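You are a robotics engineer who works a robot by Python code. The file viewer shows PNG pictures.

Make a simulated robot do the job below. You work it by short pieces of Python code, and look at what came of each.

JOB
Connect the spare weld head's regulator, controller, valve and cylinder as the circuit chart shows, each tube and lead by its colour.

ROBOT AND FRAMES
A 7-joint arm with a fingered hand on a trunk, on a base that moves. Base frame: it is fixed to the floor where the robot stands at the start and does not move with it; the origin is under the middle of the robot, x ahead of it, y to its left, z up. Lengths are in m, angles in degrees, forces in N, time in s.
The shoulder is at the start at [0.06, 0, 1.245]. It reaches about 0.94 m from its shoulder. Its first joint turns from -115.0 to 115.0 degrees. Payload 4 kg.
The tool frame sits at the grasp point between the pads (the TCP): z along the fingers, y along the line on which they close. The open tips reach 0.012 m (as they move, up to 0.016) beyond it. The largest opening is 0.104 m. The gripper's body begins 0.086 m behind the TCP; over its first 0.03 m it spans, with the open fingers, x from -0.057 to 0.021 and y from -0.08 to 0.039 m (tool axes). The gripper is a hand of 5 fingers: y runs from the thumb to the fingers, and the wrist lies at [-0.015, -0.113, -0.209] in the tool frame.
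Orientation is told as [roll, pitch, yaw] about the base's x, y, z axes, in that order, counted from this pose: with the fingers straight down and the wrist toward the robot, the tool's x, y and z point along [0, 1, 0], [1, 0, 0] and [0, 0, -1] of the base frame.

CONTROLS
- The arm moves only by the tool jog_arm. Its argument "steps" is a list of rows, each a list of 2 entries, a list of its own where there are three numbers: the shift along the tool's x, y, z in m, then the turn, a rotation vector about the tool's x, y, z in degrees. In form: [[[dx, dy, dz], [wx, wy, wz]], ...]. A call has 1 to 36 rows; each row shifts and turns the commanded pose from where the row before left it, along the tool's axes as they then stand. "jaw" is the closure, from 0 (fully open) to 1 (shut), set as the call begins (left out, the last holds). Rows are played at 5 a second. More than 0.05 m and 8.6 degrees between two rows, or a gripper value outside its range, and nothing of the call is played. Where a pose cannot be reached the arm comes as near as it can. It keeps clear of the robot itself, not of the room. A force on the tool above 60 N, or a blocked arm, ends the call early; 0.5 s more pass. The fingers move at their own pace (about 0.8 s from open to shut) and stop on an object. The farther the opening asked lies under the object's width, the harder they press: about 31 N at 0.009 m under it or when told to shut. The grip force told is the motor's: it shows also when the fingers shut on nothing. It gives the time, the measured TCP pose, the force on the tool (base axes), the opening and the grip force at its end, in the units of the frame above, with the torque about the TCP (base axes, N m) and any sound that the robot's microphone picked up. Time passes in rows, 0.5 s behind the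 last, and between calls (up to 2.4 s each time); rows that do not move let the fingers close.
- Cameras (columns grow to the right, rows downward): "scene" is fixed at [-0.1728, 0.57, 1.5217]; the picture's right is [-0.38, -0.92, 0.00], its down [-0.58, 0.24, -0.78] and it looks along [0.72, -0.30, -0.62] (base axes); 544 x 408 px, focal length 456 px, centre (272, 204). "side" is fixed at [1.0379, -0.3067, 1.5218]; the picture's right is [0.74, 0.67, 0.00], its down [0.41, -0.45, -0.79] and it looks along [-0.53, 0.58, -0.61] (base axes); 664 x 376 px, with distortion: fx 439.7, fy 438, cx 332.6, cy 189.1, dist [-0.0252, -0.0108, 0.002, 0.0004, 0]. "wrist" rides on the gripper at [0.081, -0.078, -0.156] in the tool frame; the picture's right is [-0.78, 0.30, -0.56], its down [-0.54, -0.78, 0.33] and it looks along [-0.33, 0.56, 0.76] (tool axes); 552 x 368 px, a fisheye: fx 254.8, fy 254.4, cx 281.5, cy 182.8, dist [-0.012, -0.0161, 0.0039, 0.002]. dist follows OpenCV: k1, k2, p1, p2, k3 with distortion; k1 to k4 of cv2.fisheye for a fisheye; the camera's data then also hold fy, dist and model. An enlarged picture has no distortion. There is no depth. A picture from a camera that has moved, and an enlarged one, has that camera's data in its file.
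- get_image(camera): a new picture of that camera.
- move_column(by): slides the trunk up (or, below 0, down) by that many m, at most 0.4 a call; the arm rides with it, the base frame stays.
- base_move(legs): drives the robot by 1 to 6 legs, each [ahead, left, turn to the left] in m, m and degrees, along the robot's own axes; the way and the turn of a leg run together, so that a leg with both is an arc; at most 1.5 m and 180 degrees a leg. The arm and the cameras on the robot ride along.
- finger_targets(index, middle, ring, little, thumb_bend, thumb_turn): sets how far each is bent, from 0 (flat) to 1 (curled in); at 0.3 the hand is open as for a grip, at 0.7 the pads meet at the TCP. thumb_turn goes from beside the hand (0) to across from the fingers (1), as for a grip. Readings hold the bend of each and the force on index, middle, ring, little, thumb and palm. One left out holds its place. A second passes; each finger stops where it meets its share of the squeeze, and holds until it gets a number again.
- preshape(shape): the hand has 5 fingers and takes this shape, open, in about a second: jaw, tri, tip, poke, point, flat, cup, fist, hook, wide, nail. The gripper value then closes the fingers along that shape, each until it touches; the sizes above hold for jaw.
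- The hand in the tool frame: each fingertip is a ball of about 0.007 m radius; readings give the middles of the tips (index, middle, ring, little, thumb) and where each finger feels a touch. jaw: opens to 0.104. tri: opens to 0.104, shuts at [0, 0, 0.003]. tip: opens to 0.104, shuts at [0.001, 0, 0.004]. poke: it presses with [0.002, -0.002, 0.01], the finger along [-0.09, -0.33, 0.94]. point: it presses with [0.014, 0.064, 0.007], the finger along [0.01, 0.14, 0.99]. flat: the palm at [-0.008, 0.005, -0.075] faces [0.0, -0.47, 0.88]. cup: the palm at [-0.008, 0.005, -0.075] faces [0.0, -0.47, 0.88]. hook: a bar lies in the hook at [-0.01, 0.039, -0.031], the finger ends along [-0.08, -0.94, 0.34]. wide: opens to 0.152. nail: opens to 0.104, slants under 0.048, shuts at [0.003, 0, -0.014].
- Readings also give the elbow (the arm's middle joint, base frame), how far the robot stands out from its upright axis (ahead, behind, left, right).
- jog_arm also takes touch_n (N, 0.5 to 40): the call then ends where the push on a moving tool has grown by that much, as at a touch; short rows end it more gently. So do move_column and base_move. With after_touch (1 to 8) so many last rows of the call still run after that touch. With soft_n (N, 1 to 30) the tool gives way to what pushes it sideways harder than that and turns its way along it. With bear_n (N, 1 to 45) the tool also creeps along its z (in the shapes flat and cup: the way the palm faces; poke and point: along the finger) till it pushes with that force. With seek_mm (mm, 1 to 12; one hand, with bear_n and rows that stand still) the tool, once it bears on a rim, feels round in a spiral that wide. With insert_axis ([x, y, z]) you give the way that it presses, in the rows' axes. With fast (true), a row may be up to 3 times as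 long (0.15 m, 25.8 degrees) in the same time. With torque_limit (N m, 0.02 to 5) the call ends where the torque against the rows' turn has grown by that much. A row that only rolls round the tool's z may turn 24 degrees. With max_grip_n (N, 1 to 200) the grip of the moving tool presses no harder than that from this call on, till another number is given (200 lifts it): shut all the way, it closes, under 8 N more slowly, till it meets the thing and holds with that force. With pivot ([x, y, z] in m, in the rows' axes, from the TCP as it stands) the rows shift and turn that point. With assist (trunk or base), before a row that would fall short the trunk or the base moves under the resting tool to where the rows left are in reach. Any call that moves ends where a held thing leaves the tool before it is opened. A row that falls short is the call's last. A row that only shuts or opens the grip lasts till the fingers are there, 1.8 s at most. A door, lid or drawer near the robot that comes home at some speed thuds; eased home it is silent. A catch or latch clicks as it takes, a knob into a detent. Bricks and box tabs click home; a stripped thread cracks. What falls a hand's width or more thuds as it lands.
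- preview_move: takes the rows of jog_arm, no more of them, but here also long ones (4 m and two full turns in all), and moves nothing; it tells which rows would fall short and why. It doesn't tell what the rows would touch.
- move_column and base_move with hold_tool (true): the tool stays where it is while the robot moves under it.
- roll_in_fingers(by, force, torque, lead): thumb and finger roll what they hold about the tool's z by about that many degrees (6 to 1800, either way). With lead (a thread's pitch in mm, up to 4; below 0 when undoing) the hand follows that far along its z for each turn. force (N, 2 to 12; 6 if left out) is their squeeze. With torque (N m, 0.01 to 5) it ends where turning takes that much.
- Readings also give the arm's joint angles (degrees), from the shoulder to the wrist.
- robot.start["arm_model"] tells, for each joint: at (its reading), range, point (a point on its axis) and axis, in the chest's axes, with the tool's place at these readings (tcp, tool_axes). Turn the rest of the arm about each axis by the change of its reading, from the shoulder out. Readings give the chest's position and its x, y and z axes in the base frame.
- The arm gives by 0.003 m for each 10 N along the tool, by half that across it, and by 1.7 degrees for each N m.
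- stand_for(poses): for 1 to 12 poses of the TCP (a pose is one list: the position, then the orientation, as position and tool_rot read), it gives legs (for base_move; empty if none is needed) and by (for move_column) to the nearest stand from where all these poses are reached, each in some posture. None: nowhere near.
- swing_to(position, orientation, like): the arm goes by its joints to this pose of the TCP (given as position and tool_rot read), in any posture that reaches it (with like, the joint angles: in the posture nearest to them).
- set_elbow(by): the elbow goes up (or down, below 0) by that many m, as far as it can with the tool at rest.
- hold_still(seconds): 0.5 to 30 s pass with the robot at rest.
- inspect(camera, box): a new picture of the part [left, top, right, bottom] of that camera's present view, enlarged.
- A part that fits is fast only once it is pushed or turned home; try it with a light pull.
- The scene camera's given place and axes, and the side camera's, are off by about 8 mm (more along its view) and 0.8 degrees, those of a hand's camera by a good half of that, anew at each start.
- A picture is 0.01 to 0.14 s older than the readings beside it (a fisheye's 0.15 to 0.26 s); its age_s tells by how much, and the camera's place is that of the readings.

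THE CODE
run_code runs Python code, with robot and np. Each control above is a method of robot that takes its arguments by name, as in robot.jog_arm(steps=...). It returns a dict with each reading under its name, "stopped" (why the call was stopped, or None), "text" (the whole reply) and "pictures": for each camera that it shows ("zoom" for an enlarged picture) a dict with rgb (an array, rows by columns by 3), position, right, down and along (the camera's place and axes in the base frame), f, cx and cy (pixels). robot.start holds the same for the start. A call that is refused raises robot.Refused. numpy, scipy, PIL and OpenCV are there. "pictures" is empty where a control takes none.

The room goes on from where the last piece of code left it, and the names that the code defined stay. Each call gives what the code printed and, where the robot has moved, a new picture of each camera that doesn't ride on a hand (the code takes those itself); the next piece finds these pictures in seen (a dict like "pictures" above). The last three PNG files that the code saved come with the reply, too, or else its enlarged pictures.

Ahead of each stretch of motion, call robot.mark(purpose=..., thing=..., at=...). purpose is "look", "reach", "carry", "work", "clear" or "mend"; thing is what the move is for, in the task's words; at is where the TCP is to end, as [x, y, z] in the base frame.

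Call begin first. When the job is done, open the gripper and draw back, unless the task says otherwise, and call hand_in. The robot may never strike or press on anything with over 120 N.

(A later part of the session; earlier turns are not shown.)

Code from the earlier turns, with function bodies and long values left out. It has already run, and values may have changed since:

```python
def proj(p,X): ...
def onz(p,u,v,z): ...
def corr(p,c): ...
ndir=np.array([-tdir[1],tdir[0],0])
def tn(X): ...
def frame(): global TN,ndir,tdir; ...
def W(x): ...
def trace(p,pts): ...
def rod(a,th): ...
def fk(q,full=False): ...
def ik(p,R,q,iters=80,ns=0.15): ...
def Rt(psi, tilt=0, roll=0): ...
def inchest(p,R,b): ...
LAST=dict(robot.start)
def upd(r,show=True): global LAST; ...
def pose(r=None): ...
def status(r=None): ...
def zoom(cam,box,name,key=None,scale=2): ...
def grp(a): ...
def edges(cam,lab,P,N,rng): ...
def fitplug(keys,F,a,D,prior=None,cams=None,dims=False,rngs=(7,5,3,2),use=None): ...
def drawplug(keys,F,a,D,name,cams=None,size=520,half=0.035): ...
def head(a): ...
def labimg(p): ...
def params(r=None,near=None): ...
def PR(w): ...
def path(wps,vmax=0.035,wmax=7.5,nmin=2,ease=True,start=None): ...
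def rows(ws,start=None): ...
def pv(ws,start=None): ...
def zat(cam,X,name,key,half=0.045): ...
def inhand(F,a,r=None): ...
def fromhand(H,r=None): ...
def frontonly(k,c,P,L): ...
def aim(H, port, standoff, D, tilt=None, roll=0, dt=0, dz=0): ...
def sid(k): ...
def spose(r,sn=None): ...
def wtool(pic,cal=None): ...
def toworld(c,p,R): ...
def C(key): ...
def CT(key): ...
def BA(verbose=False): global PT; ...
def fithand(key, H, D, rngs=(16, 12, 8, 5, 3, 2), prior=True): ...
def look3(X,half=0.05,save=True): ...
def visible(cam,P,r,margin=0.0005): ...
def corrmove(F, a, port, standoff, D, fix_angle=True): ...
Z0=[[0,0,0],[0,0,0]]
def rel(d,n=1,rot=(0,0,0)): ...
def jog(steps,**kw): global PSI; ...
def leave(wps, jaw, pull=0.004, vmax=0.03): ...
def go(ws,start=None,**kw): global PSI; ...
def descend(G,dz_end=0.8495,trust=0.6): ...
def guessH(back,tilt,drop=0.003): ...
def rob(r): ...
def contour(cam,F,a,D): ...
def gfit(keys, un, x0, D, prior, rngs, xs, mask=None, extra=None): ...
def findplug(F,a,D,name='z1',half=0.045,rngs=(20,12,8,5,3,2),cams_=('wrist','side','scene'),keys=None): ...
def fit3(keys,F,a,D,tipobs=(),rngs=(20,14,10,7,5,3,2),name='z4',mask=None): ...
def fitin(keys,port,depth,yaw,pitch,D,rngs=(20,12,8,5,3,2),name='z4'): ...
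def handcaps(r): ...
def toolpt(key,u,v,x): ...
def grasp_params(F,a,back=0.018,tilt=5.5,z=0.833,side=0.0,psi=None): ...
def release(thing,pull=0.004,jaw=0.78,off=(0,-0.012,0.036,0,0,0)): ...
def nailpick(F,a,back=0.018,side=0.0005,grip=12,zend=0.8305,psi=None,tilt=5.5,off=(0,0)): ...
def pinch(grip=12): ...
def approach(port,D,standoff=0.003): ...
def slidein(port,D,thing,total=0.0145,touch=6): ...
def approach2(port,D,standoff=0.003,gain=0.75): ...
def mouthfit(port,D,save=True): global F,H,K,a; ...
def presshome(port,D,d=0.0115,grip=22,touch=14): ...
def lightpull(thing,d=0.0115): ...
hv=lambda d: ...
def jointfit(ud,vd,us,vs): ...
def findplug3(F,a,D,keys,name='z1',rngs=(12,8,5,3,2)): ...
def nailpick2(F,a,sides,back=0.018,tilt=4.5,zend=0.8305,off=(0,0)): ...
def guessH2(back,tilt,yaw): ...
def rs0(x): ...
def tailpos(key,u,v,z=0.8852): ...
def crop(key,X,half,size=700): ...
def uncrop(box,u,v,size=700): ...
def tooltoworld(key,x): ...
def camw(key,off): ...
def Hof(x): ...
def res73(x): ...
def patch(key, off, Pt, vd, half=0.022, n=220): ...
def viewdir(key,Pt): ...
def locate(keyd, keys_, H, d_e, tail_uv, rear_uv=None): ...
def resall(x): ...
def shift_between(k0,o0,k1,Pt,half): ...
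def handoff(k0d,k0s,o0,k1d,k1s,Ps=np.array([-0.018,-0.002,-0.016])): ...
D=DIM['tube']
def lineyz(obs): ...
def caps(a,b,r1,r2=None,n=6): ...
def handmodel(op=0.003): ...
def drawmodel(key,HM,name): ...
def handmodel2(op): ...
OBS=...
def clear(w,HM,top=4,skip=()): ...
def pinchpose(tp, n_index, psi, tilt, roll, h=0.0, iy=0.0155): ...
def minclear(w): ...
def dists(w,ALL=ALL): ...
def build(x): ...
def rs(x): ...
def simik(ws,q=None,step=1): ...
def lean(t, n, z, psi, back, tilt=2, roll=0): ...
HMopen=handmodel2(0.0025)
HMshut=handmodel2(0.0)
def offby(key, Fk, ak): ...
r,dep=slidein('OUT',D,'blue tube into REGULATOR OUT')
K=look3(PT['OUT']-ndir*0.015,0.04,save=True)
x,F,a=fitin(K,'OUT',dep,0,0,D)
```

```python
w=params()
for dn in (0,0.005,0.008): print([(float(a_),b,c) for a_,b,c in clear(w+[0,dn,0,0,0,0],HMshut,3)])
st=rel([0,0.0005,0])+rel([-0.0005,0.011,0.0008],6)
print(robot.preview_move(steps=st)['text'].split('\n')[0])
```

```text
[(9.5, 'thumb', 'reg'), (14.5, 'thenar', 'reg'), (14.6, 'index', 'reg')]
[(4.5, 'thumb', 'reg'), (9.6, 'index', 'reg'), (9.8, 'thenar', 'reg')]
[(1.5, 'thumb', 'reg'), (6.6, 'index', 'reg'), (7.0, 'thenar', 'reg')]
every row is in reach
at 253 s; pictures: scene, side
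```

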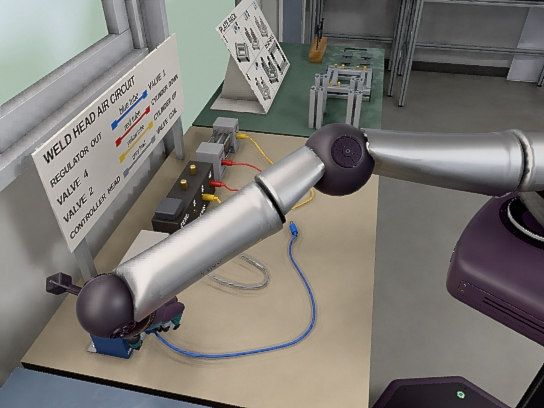

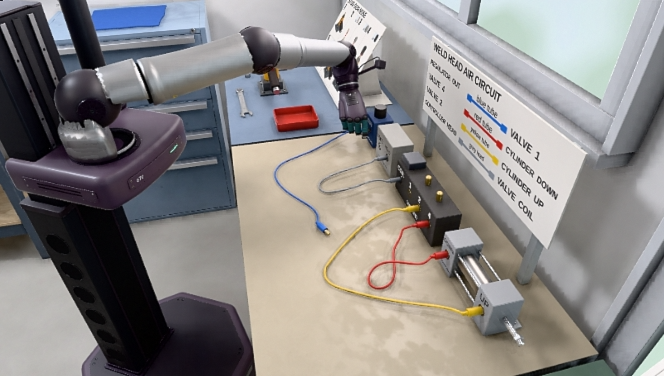

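```python
w_before=params()
r=presshome('OUT',D,touch=15)
print(params()-w_before)
K=look3(PT['OUT']-ndir*0.015,0.04,save=True)
x,F,a=fitin(K,'OUT',0.0135,0,0,D)
```

```text
t=254.4 stopped None | tcp(t,n,z) [-0.0374  0.6853  0.8673] xhead 82.5 zaxis [-0.055  0.159 -0.986] | F(tn) [  1.4 -13.1  -1.2] gap 0.0064 grip 21.6 ff [18.6, 0.0, 0.1, 0.0, 18.4, 0.0] | q [-47.8, 86.2, 45.8, 28.8, 104.2, -93.4, -37.9] chest z 1.1535 {'heard': 'snap'}
    tips [0.0043, 0.0092, -0.0139] [0.0017, -0.0114, -0.0161] ['touch: [[0.0037, 0.0056, -0.015], -, -, -, [0.0018, -0.0081, -0.017]]', 'heard: snap']
[ 0.0004  0.0074  0.0008 -0.1    -0.1     0.    ]
depth 17.8 mm yaw 6.9 pitch 12.1 tail [-0.0336  0.669   0.8777] pose off [ 0.  0. -0.] [0, 0, 7]
at 254 s; pictures: scene, side, z2.png, z3.png, z4.png
```

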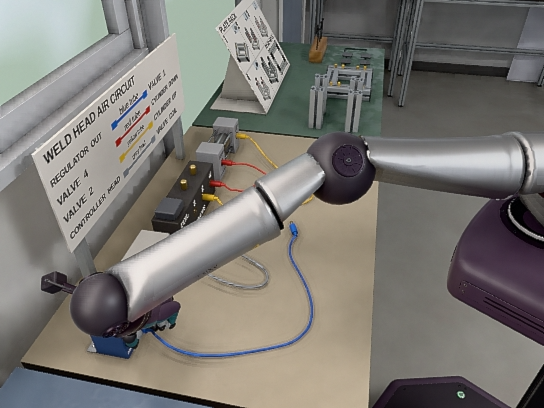

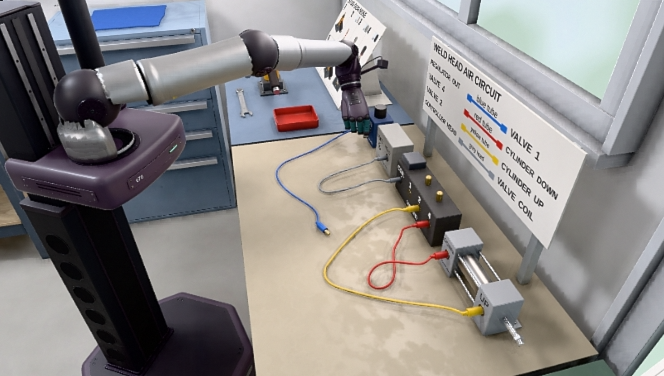

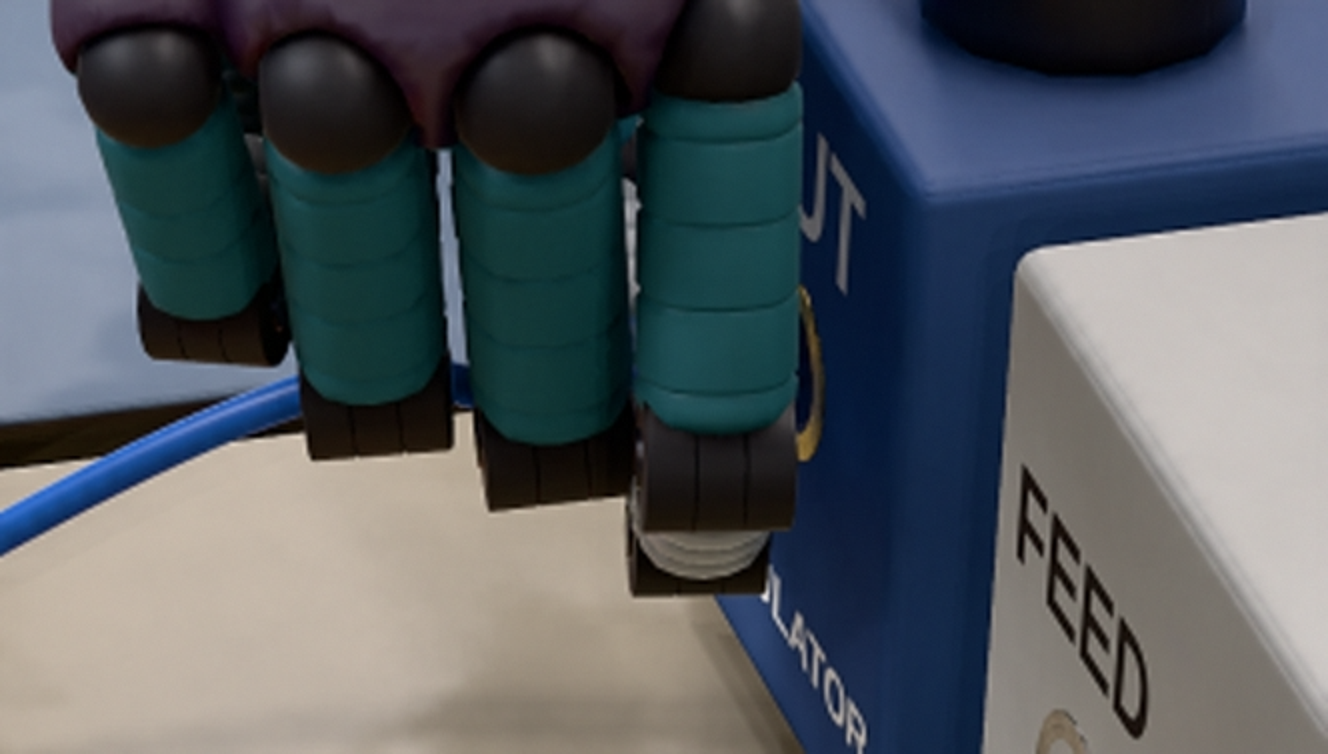

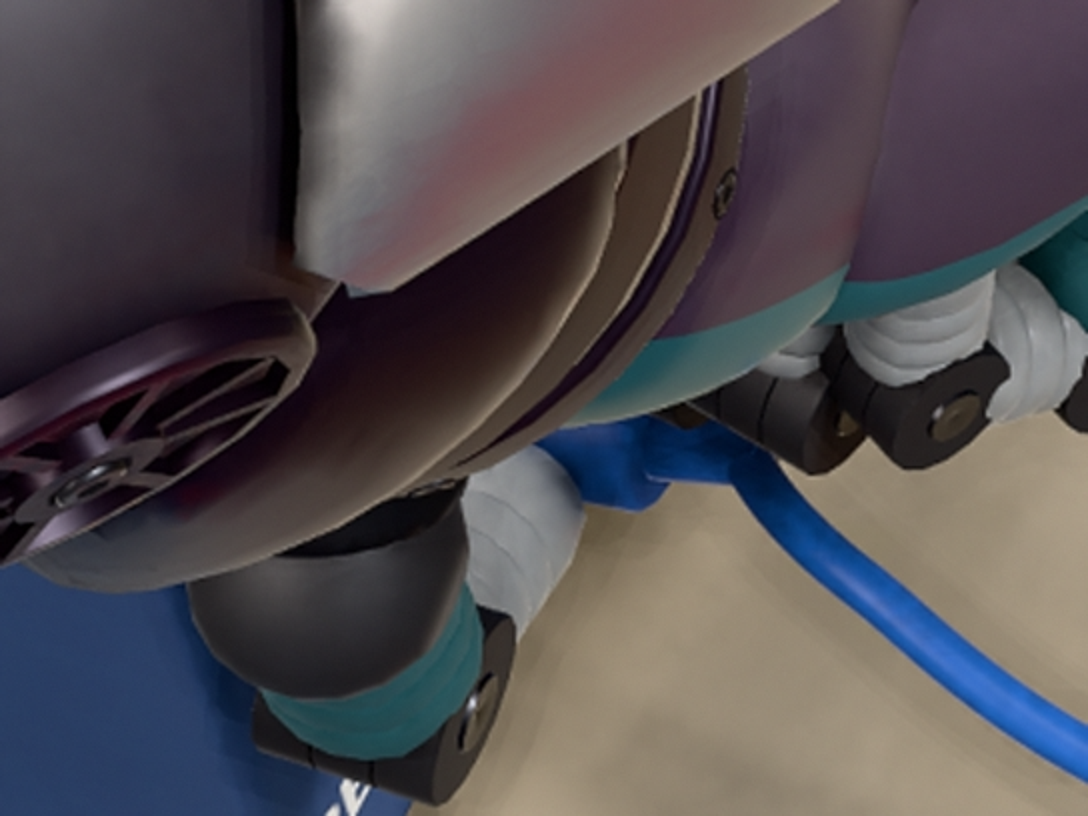

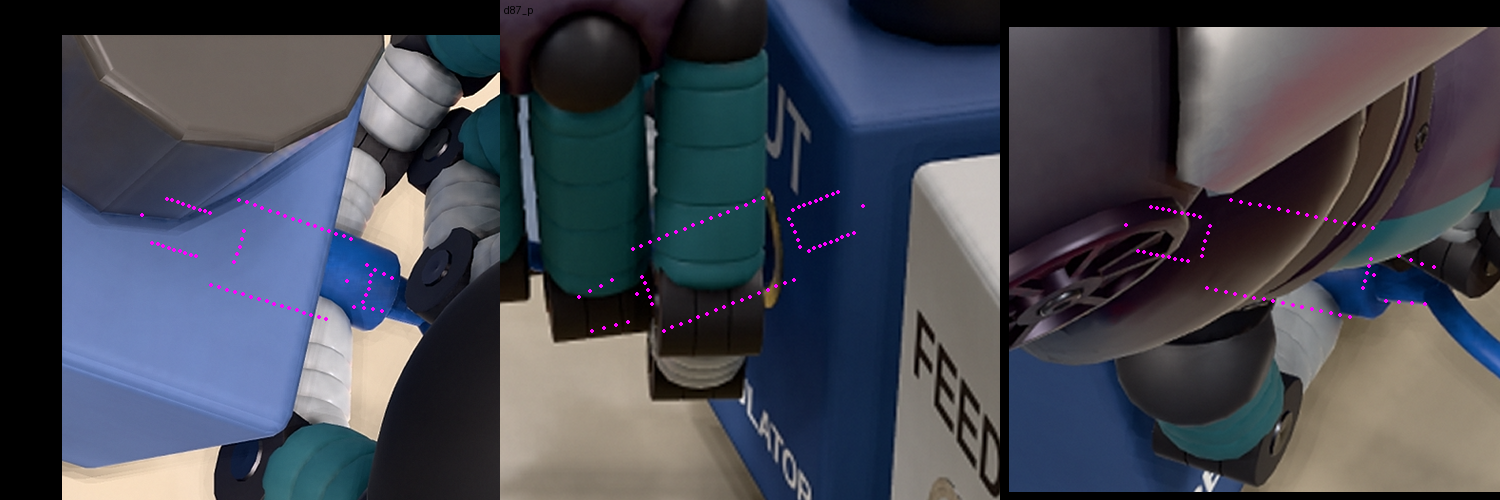

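```python
w_home=params()
r=jog(rel([0,-0.0088,0],4)+[Z0]*2,jaw=1.0,max_grip_n=14)
print(params()-w_home)
zat('scene',PT['OUT']-ndir*0.015,'z3','sO',0.04)
XA=onz(corr(seen['side'],'d'),326,231,0.847); print(tn(XA))
zat('side',XA,'z1','dA',0.05); zat('scene',XA,'z2','sA',0.05)
```

```text
t=255.7 stopped None | tcp(t,n,z) [-0.0379  0.6828  0.8678] xhead 82.7 zaxis [-0.056  0.161 -0.985] | F(tn) [-3.3  4.4  0. ] gap 0.007 grip 14.0 ff [13.2, 0.1, 0.0, 0.0, 15.4, 0.0] | q [-46.5, 84.7, 46.0, 32.7, 104.1, -92.8, -36.0] chest z 1.1541 {}
    tips [0.0043, 0.0092, -0.0139] [0.0038, -0.0134, -0.0155] ['mean force: [0.16, 4.75, 0.19]', 'touch: [[0.003, 0.0053, -0.0138], -, -, -, [0.0043, -0.0084, -0.0159]]']
[-0.0005 -0.0025  0.0005  0.2     0.1     0.    ]
[0.3182 0.489  0.847 ]
at 256 s; pictures: scene, side, z3.png, z1.png, z2.png
```

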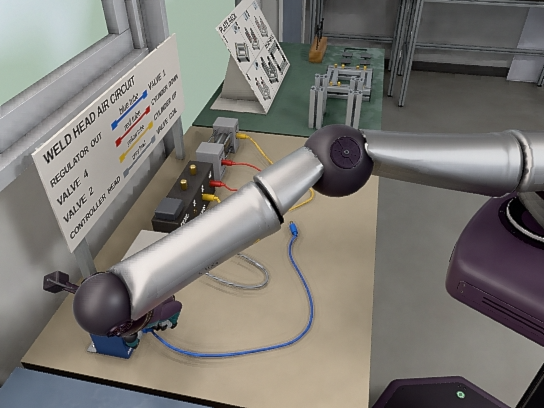

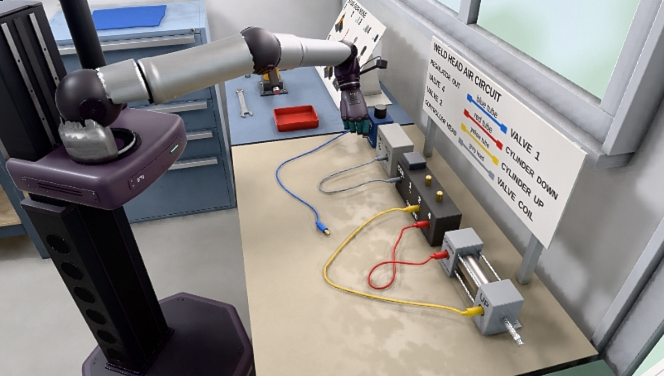

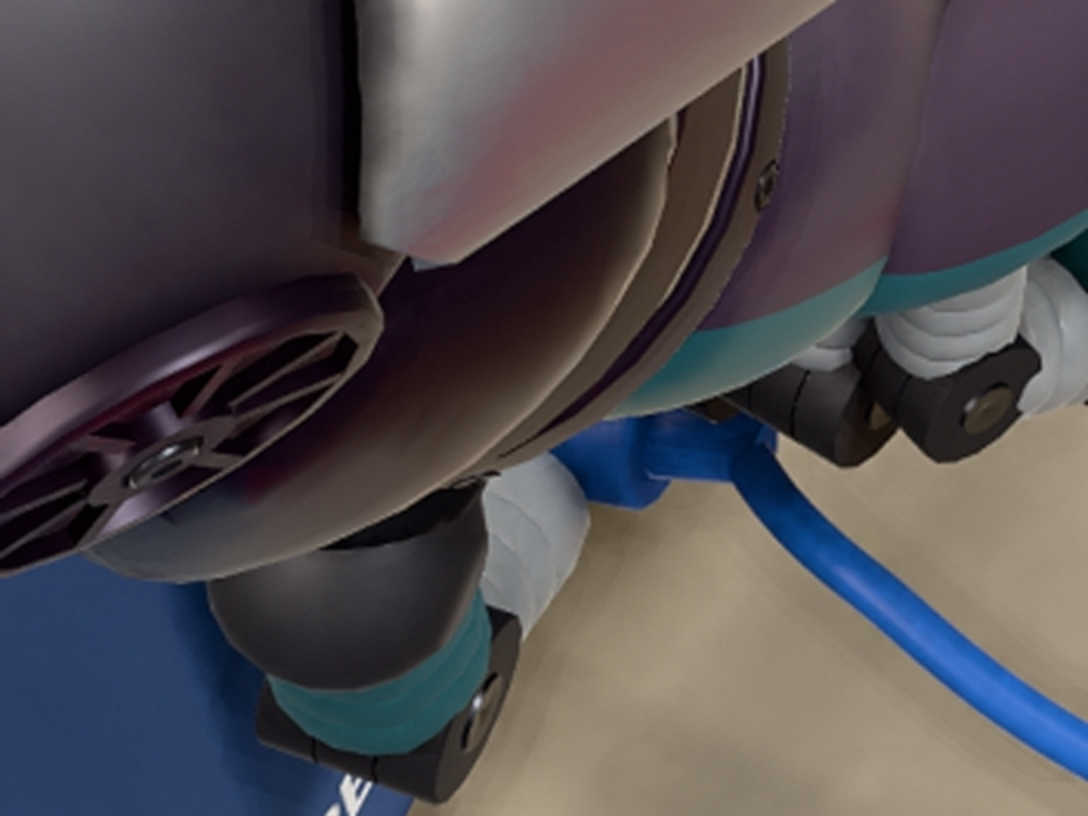

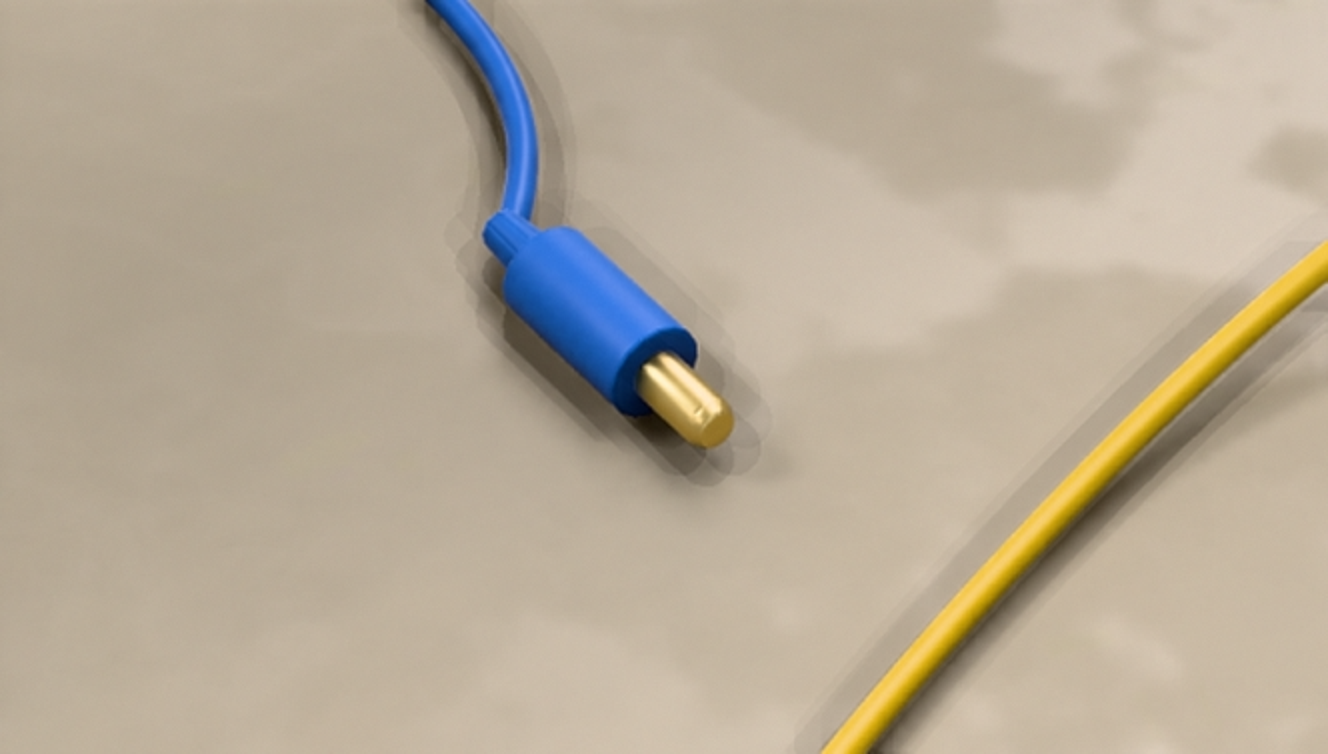

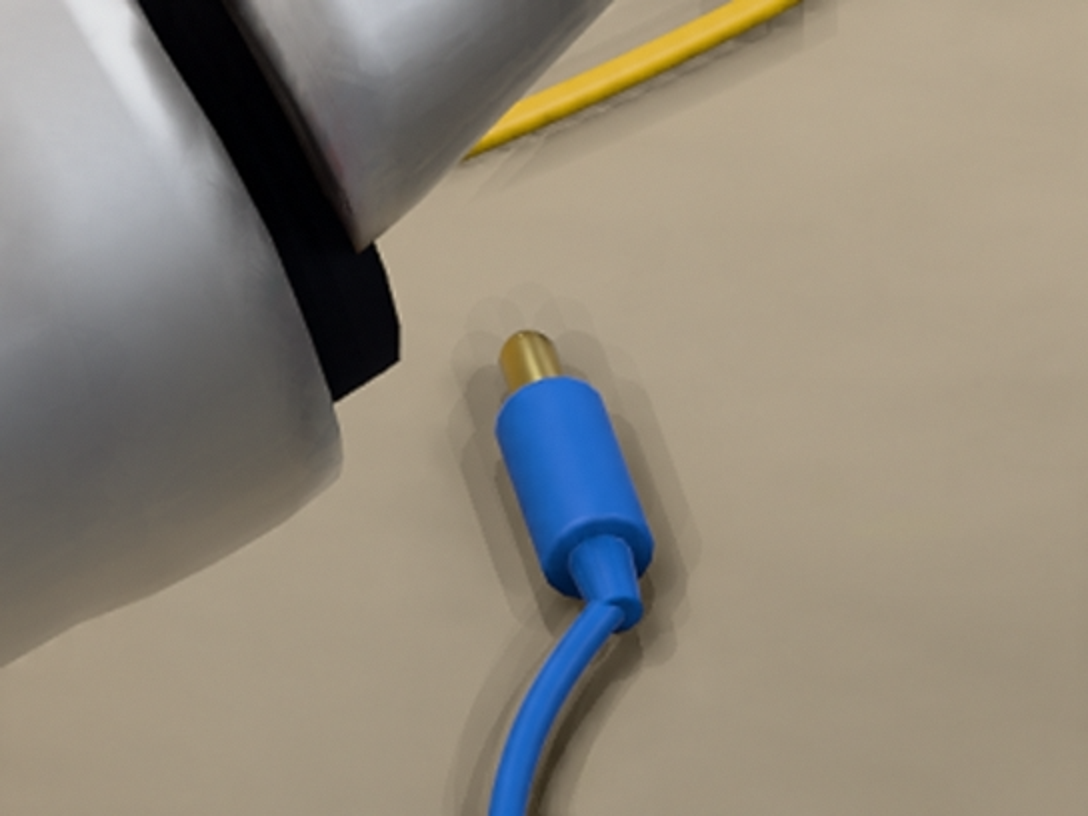

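```python
tipA=onz(C('dA'),715/2,424/2,0.847); tailA=onz(C('dA'),502/2,230/2,0.847); print(tn(tipA),tn(tailA))
aA=(tipA-tailA)/np.linalg.norm(tipA-tailA); FA=tipA-aA*0.014
FA,aA=findplug(FA,aA,D,name='z4',cams_=('side','scene'))
wg=grasp_params(FA,aA,side=-0.0008); print(wg)
wh=wg.copy(); wh[2]=0.866
w=params(); w0=w-[0,0.002,0,0,0,0]
rel_=[w+[0,-0.001,0,0,0,0],w+[0,-0.002,0.002,0,0,0],w+[0,-0.004,0.014,0,0,0],w+[0.002,-0.012,0.032,0,0,0]]
wsA=path([[0.02,0.625,0.935,75,7,3],[0.16,0.535,0.935,48,6,1],list(wh+[-0.012,0.003,0.03,3,0,0]),list(wh)],start=rel_[-1],vmax=0.04,wmax=7,ease=True)
ws=np.r_[rel_,wsA]
print(len(ws)); print([(float(a_),b,c) for a_,b,c in [clear(x,HMopen,1)[0] for x in ws]])
print(simik(ws)[::3].round(0))
r=pv(ws,start=w0)
```

```text
[0.3287 0.4935 0.847 ] [0.2847 0.4742 0.847 ]
plug F [0.3173 0.4881 0.8469] (23.1, 0.0) pose off [0. 0. 0.] [64, 61]
[ 0.2998  0.4798  0.833  23.1     5.5     0.    ]
17
[(5.4, 'thumb', 'reg'), (6.4, 'thumb', 'reg'), (8.4, 'thumb', 'reg'), (16.4, 'thumb', 'reg'), (22.2, 'thumb', 'reg'), (38.7, 'thumb', 'reg'), (61.1, 'thumb', 'reg'), (77.2, 'thumb', 'ctrl'), (93.6, 'thumb', 'ctrl'), (98.2, 'thumb', 'gH'), (106.9, 'thumb', 'gH'), (121.7, 'thumb', 'gH'), (127.5, 'thumb', 'gC'), (133.5, 'thumb', 'gC'), (144.7, 'thumb', 'gC'), (145.8, 'thenar', 'gC'), (142.9, 'wrist', 'coil')]
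[[-47.  85.  46.  32. 105. -93. -36.   0.]
 [-45.  79.  45.  39. 107. -94. -34.   0.]
 [-36.  70.  45.  56. 113. -96. -25.   0.]
 [-24.  62.  43.  74. 123. -94.  -9.   0.]
 [-11.  58.  40.  84. 130. -90.  -1.   0.]
 [ -1.  62.  36.  84. 131. -85.   3.   0.]]
17 rows: every row is in reach
fingertips at the last pose, as now bent (base frame): [[0.519, 0.214, 0.881], [0.505, 0.228, 0.924], [0.488, 0.234, 0.93], [0.477, 0.238, 0.932], [0.523, 0.235, 0.882]]
at 256 s; pictures: scene, side, z4.png
```

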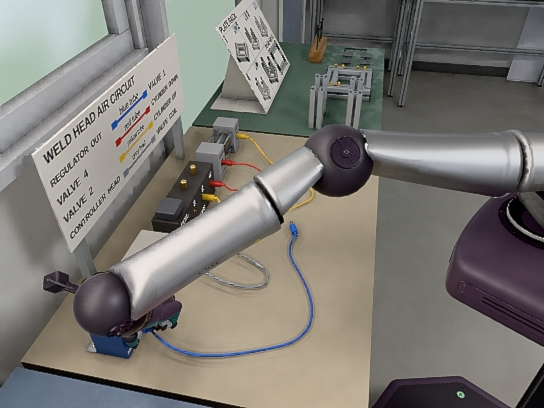

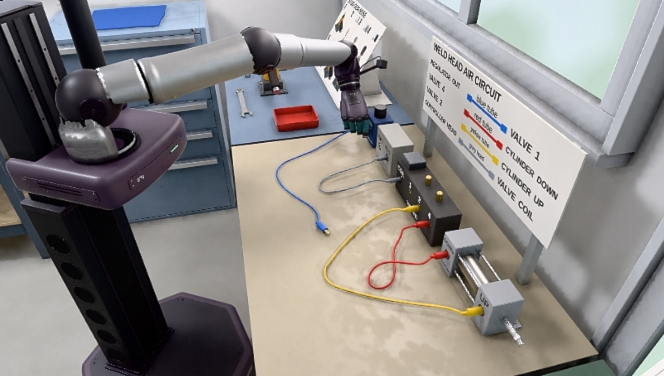

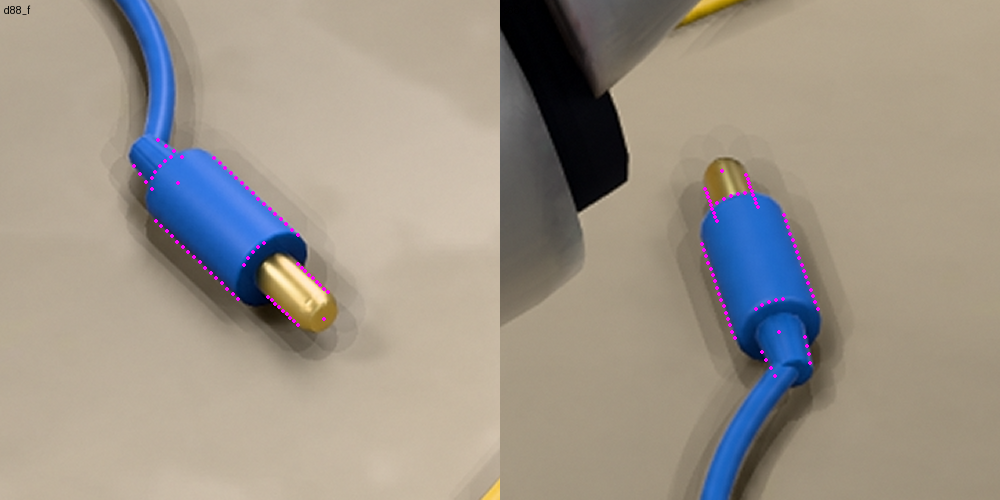

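```python
release('blue tube',pull=0.002,jaw=0.78,off=(0.002,-0.014,0.036,0,0,0))
ws=path([[0.02,0.62,0.935,75,7,3],[0.16,0.535,0.935,48,6,1],list(wh+[-0.012,0.003,0.03,3,0,0]),list(wh)],vmax=0.04,wmax=7)
robot.mark(purpose='reach',thing='blue tube, free plug',at=W(wg[:3]).round(3).tolist())
go(ws)
F,a=findplug(FA,aA,D,name='z4')
zat('side',PT['OUT']-ndir*0.015,'z1','dO',0.04); zat('scene',PT['OUT']-ndir*0.015,'z2','sO',0.04)
print(grasp_params(F,a,side=-0.0008),params(),tn(spose(LAST)[0]))
```

```text
t=257.3 stopped None | tcp(t,n,z) [-0.0342  0.6698  0.9033] xhead 82.5 zaxis [-0.055  0.159 -0.986] | F(tn) [-0.3 -0.1 -0.1] gap 0.024 grip 0.0 ff [0.1, 0.0, 0.1, 0.0, 0.0, 0.0] | q [-44.0, 79.3, 47.1, 40.1, 105.1, -94.7, -33.6] chest z 1.1533 {}
    err mm/deg [ 1.6  1.  -0.5 -0.2 -0.1  0. ] tips [0.0019, 0.0196, -0.0137] [0.0019, -0.0197, -0.0152] 
t=260.4 stopped None | tcp(t,n,z) [0.2978 0.478  0.8664] xhead 23.1 zaxis [ 0.095  0.035 -0.995] | F(tn) [-0.8  0.2 -0.3] gap 0.0239 grip 0.2 ff [0.0, 0.0, 0.0, 0.0, 0.0, 0.1] | q [2.3, 66.4, 42.8, 84.1, 125.3, -88.5, 7.4] chest z 1.1541 {}
    err mm/deg [-2.  -1.8  0.4 -0.1  0.3 -0.3] tips [0.0019, 0.0196, -0.0137] [0.0019, -0.0197, -0.0152] 
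plug F [0.3174 0.4881 0.8469] (22.9, 0.0) pose off [-1.  -0.9  2.8] [55, 63, 52]
[ 0.2999  0.4798  0.833  22.9     5.5     0.    ] [ 0.2978  0.478   0.8664 23.0252  5.8    -0.3   ] [0.2969 0.4771 0.8692]
at 260 s; pictures: scene, side, z4.png, z1.png, z2.png
```

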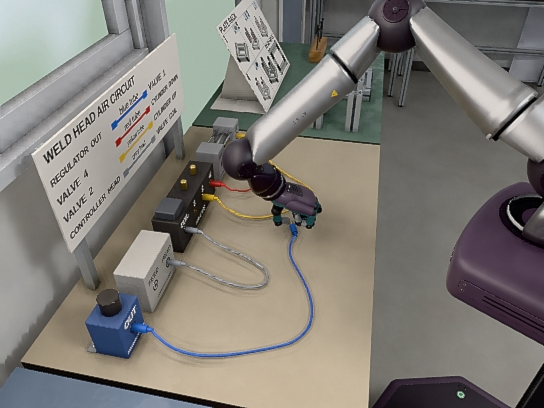

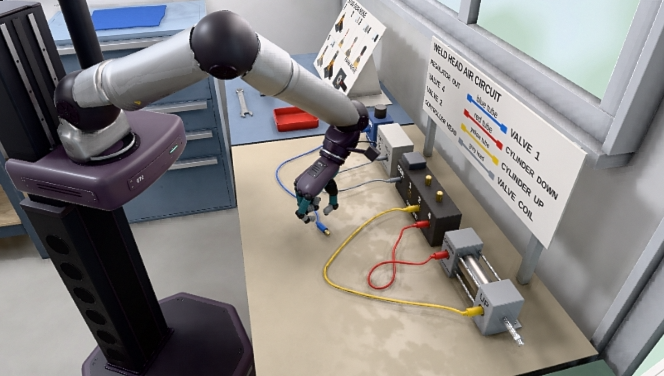

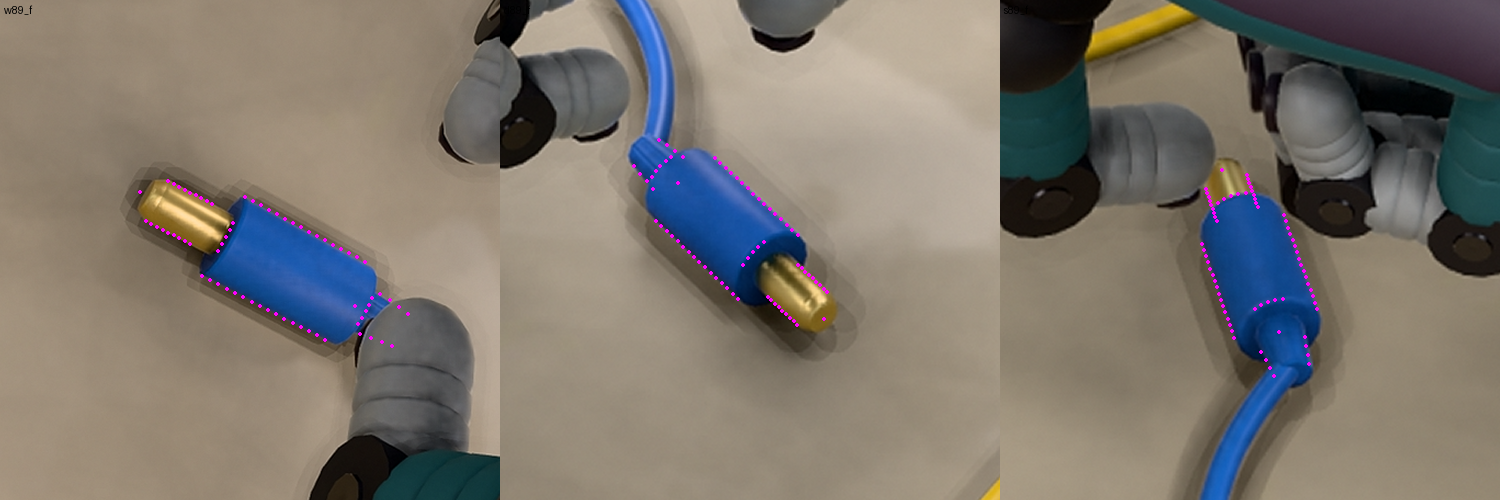

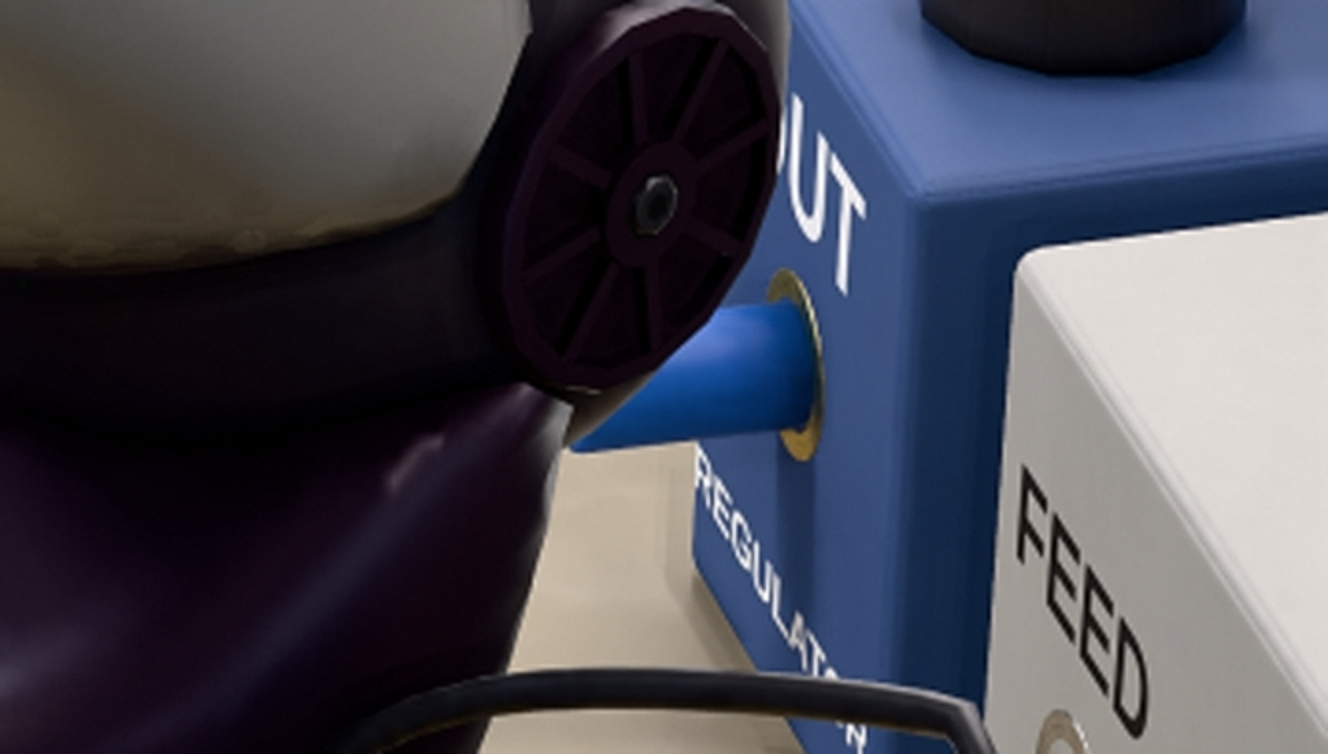

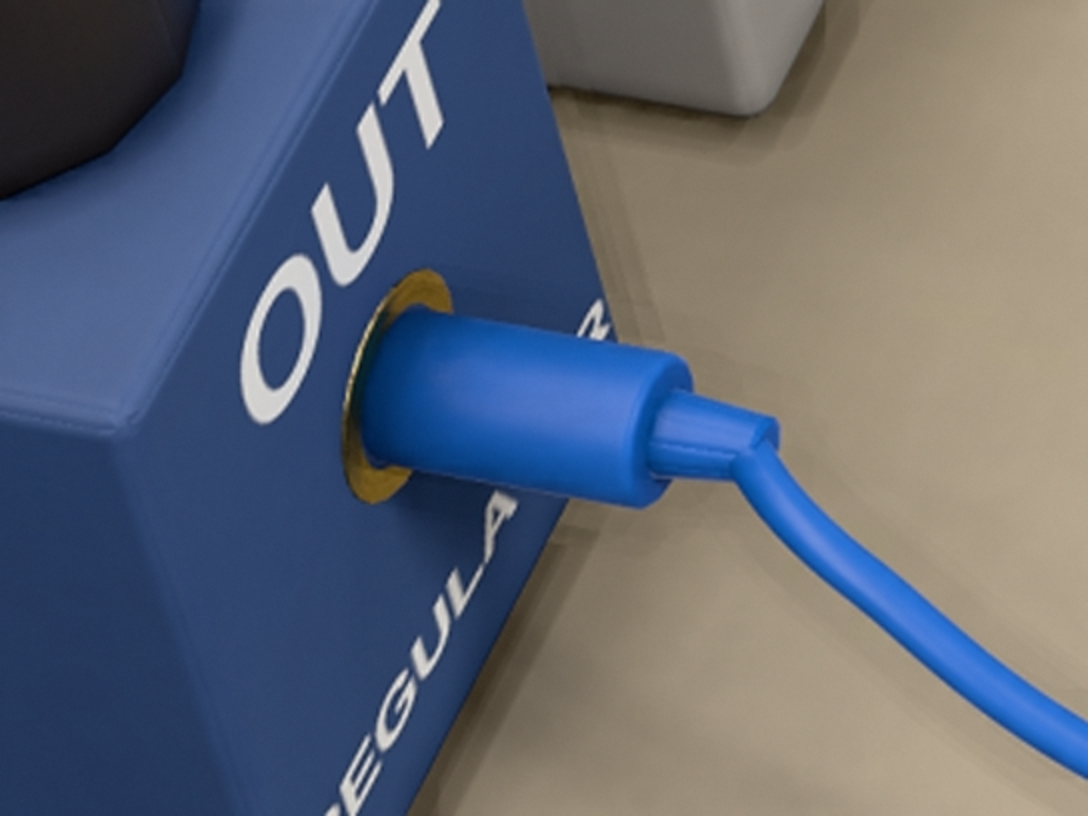

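```python
Hg=guessH(0.017,5.5,0); wa=aim((np.array([0.0205,-0.0015,-0.0135]),np.array([0.995,0,0.096])),'V1',0.012,D)
tst=path([list(wg),list(wg+[0,0,0.03,0,0,0]),[0.285,0.56,0.895,62,5.5,0],list(wa),list(wa+[0,0.035,0,0,0,0])],ease=False)
pvr=robot.preview_move(steps=rows(tst)); print(pvr['text'].split('\n')[0]); print(simik(tst)[-1].round(0))
off=(tn(spose(LAST)[0])-params()[:3])[:2]; print(off)
wg=nailpick(F,a,back=0.0175,side=-0.0008,off=off,zend=0.829)
F,a=findplug(F,a,D,name='z4')
```

```text
every row is in reach
[-13.  72.  37.  61. 100. -73. -51.   0.]
[-0.001  -0.0009]
t=262.9 stopped stopped in row 7: the force on the tool changed by as much as was asked; the commanded pose now lies on the row's line, as far along as the tool got | tcp(t,n,z) [0.3021 0.481  0.832 ] xhead 22.9 zaxis [ 0.082  0.044 -0.996] | F(tn) [0.6 0.4 1.3] gap 0.0233 grip 0.1 ff [1.4, 0.1, 0.0, 0.1, 0.0, 0.0] | q [1.6, 70.5, 41.2, 82.0, 123.4, -85.9, 7.4] chest z 1.154 {}
    err mm/deg [ 0.7  0.1  3.   0.  -0.2  0.5] tips [0.0029, 0.0197, -0.0135] [0.0019, -0.0197, -0.0152] [[0.003, 0.0173, -0.0065], None, None, None, None]
plug F [0.32   0.4892 0.8469] (22.9, 0.0) pose off [1.  1.2 0.1] [63, 58, 31]
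at 263 s; pictures: scene, side, z4.png
```

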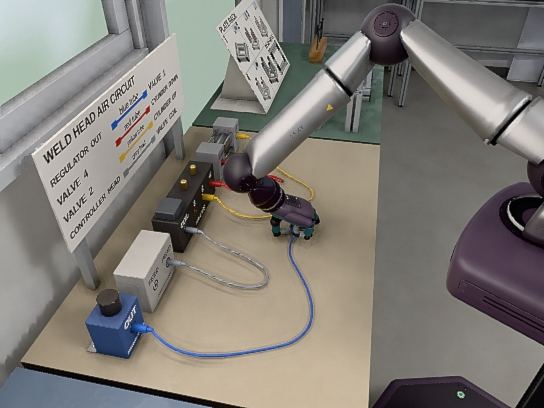

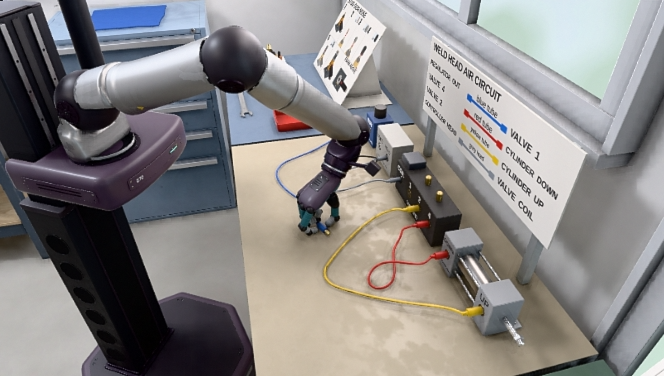

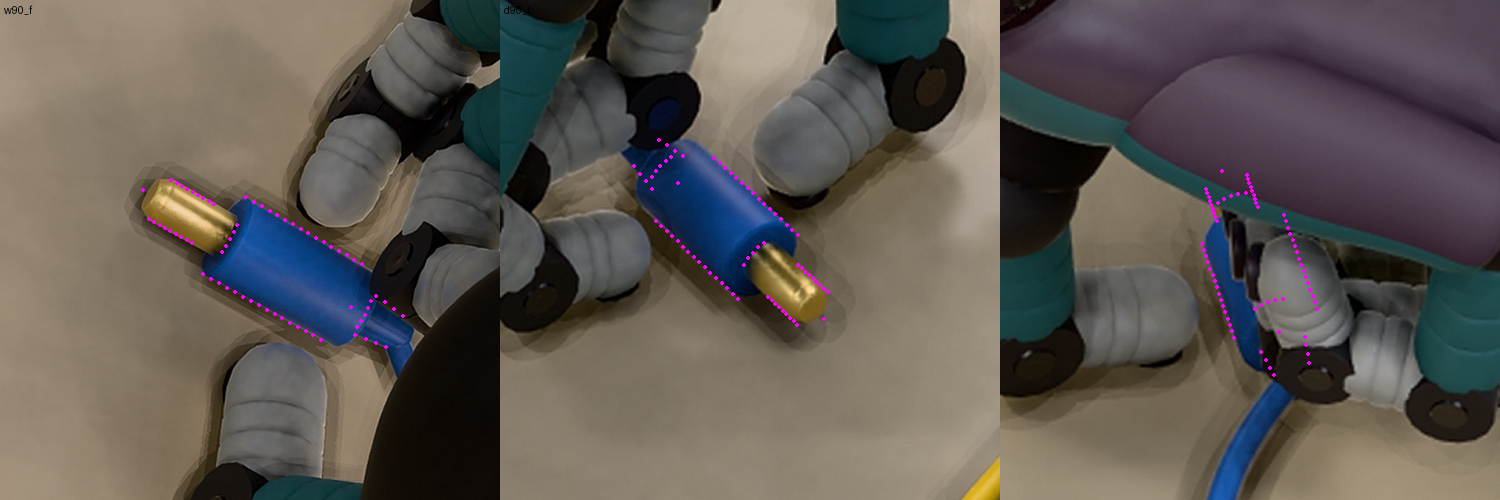

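```python
pinch()
robot.mark(purpose='carry',thing='blue tube',at=W(wa[:3]).round(3).tolist())
jog(rel([0,0,0.006])+rel([0,0.002,0.02],2))
H=guessH(0.0155,5.5,0); F,a=fromhand(H); K=look3(F-a*0.005,0.04,save=False); F,a,H=fit3(K,F,a,D)
```

```text
t=265.2 stopped None | tcp(t,n,z) [0.3021 0.4805 0.8315] xhead 23.0 zaxis [ 0.085  0.042 -0.996] | F(tn) [-0.  -0.1  2.4] gap 0.0093 grip 11.5 ff [12.9, 0.0, 0.1, 0.0, 10.4, 0.1] | q [1.6, 70.6, 41.1, 81.9, 123.4, -85.9, 7.4] chest z 1.154 {}
    tips [0.004, 0.0094, -0.0135] [0.0033, -0.0134, -0.0162] ['mean force: [-0.49, -0.56, 3.76]', 'touch: [[0.0046, 0.0071, -0.0126], -, -, -, [0.0029, -0.0085, -0.0164]]']
t=266.3 stopped None | tcp(t,n,z) [0.3026 0.4829 0.8555] xhead 23.1 zaxis [ 0.084  0.043 -0.996] | F(tn) [ 0.4 -0.7  0.3] gap 0.0085 grip 11.9 ff [10.1, 0.0, 0.0, 0.0, 10.0, 0.1] | q [2.3, 67.8, 42.4, 82.8, 124.6, -87.6, 6.6] chest z 1.154 {}
    tips [0.004, 0.0094, -0.0135] [0.0033, -0.0134, -0.0162] ['touch: [[0.0038, 0.0059, -0.0139], -, -, -, [0.0026, -0.0078, -0.0163]]']
F [0.3204 0.4929 0.871 ] tip [0.333  0.4991 0.8711] head/pitch (26.1, 0.0) | pose off [0.9 0.7 0.2] | H [ 0.0206 -0.0021 -0.0134] [ 0.9942 -0.0522  0.0939] grip at 0.0170 off [-0.     -0.0003  0.0002] [47, 43, 25]
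at 266 s; pictures: scene, side, z4.png
```

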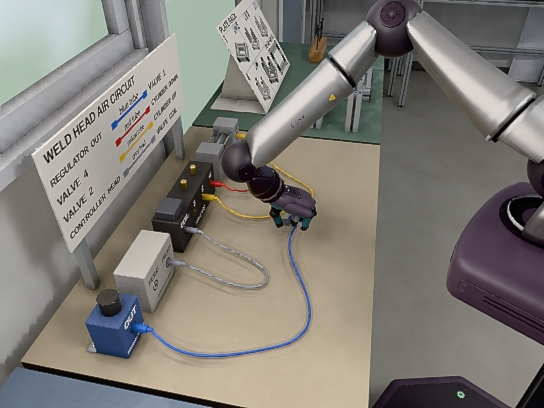

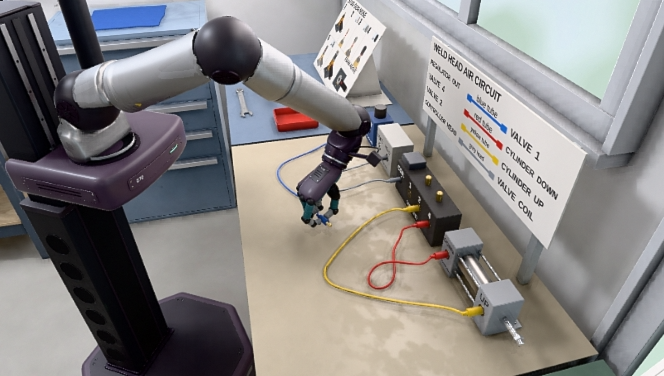

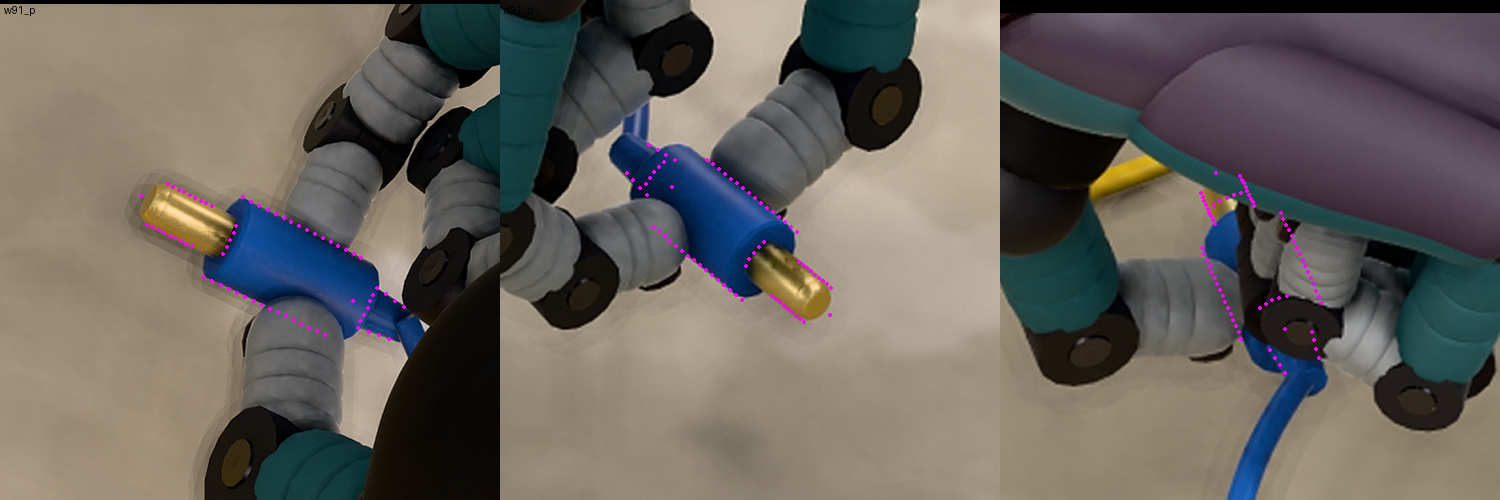

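```python
OBS['yV2']=([0.3255,0.674,0.878],[0.3395,0.7,0.892]); OBS['yV2t']=([0.328,0.64,0.868],[0.339,0.674,0.889])
wa=aim(H,'V1',0.012,D); print(wa)
for roll in (0,-4,-8):
    wr=aim(H,'V1',-0.014,D,roll=roll)
    print(roll,'shut',[(float(a_),b,c) for a_,b,c in clear(wr,HMshut,6)])
    print(roll,'open',[(float(a_),b,c) for a_,b,c in clear(wr,HMopen,6)])
ws=path([[0.296,0.53,0.895,48,5.5,0],list(wa+[0.002,-0.05,0.014,-8,0,0]),list(wa)],vmax=0.03,wmax=6.5); print(len(ws),[(float(a_),b,c) for a_,b,c in [clear(x,HMshut,1)[0] for x in ws[-5:]]])
print(robot.preview_move(steps=rows(ws))['text'].split('\n')[0])
```

```text
[ 0.2786  0.6549  0.8698 87.0051  5.3982  0.    ]
0 shut [(2.9, 'index', 'yV2'), (7.6, 'thumb', 'valve'), (7.7, 'thumb', 'gC'), (8.1, 'index', 'valve'), (8.9, 'index', 'yV2t'), (10.4, 'thenar', 'valve')]
0 open [(1.8, 'index', 'yV2'), (5.5, 'thumb', 'gC'), (7.5, 'thumb', 'valve'), (7.7, 'index', 'yV2t'), (8.3, 'index', 'valve'), (10.3, 'thenar', 'valve')]
-4 shut [(5.2, 'index', 'yV2'), (5.9, 'thumb', 'gC'), (7.6, 'thumb', 'valve'), (8.2, 'index', 'valve'), (9.5, 'thenar', 'valve'), (11.0, 'index', 'yV2t')]
-4 open [(3.9, 'index', 'yV2'), (4.1, 'thumb', 'gC'), (7.5, 'thumb', 'valve'), (8.6, 'index', 'valve'), (9.5, 'thenar', 'valve'), (9.7, 'index', 'yV2t')]
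-8 shut [(3.9, 'thumb', 'gC'), (7.6, 'thumb', 'valve'), (7.8, 'index', 'yV2'), (8.3, 'index', 'valve'), (8.7, 'thenar', 'valve'), (11.6, 'thenar', 'coil')]
-8 open [(1.9, 'thumb', 'gC'), (6.3, 'index', 'yV2'), (7.5, 'thumb', 'valve'), (8.6, 'index', 'valve'), (8.7, 'thenar', 'valve'), (11.6, 'thenar', 'coil')]
13 [(59.3, 'index', 'yV2t'), (39.5, 'index', 'yV2t'), (15.2, 'index', 'yV2t'), (8.2, 'index', 'yV2t'), (6.7, 'index', 'yV2t')]
every row is in reach
at 266 s; pictures: scene, side
```

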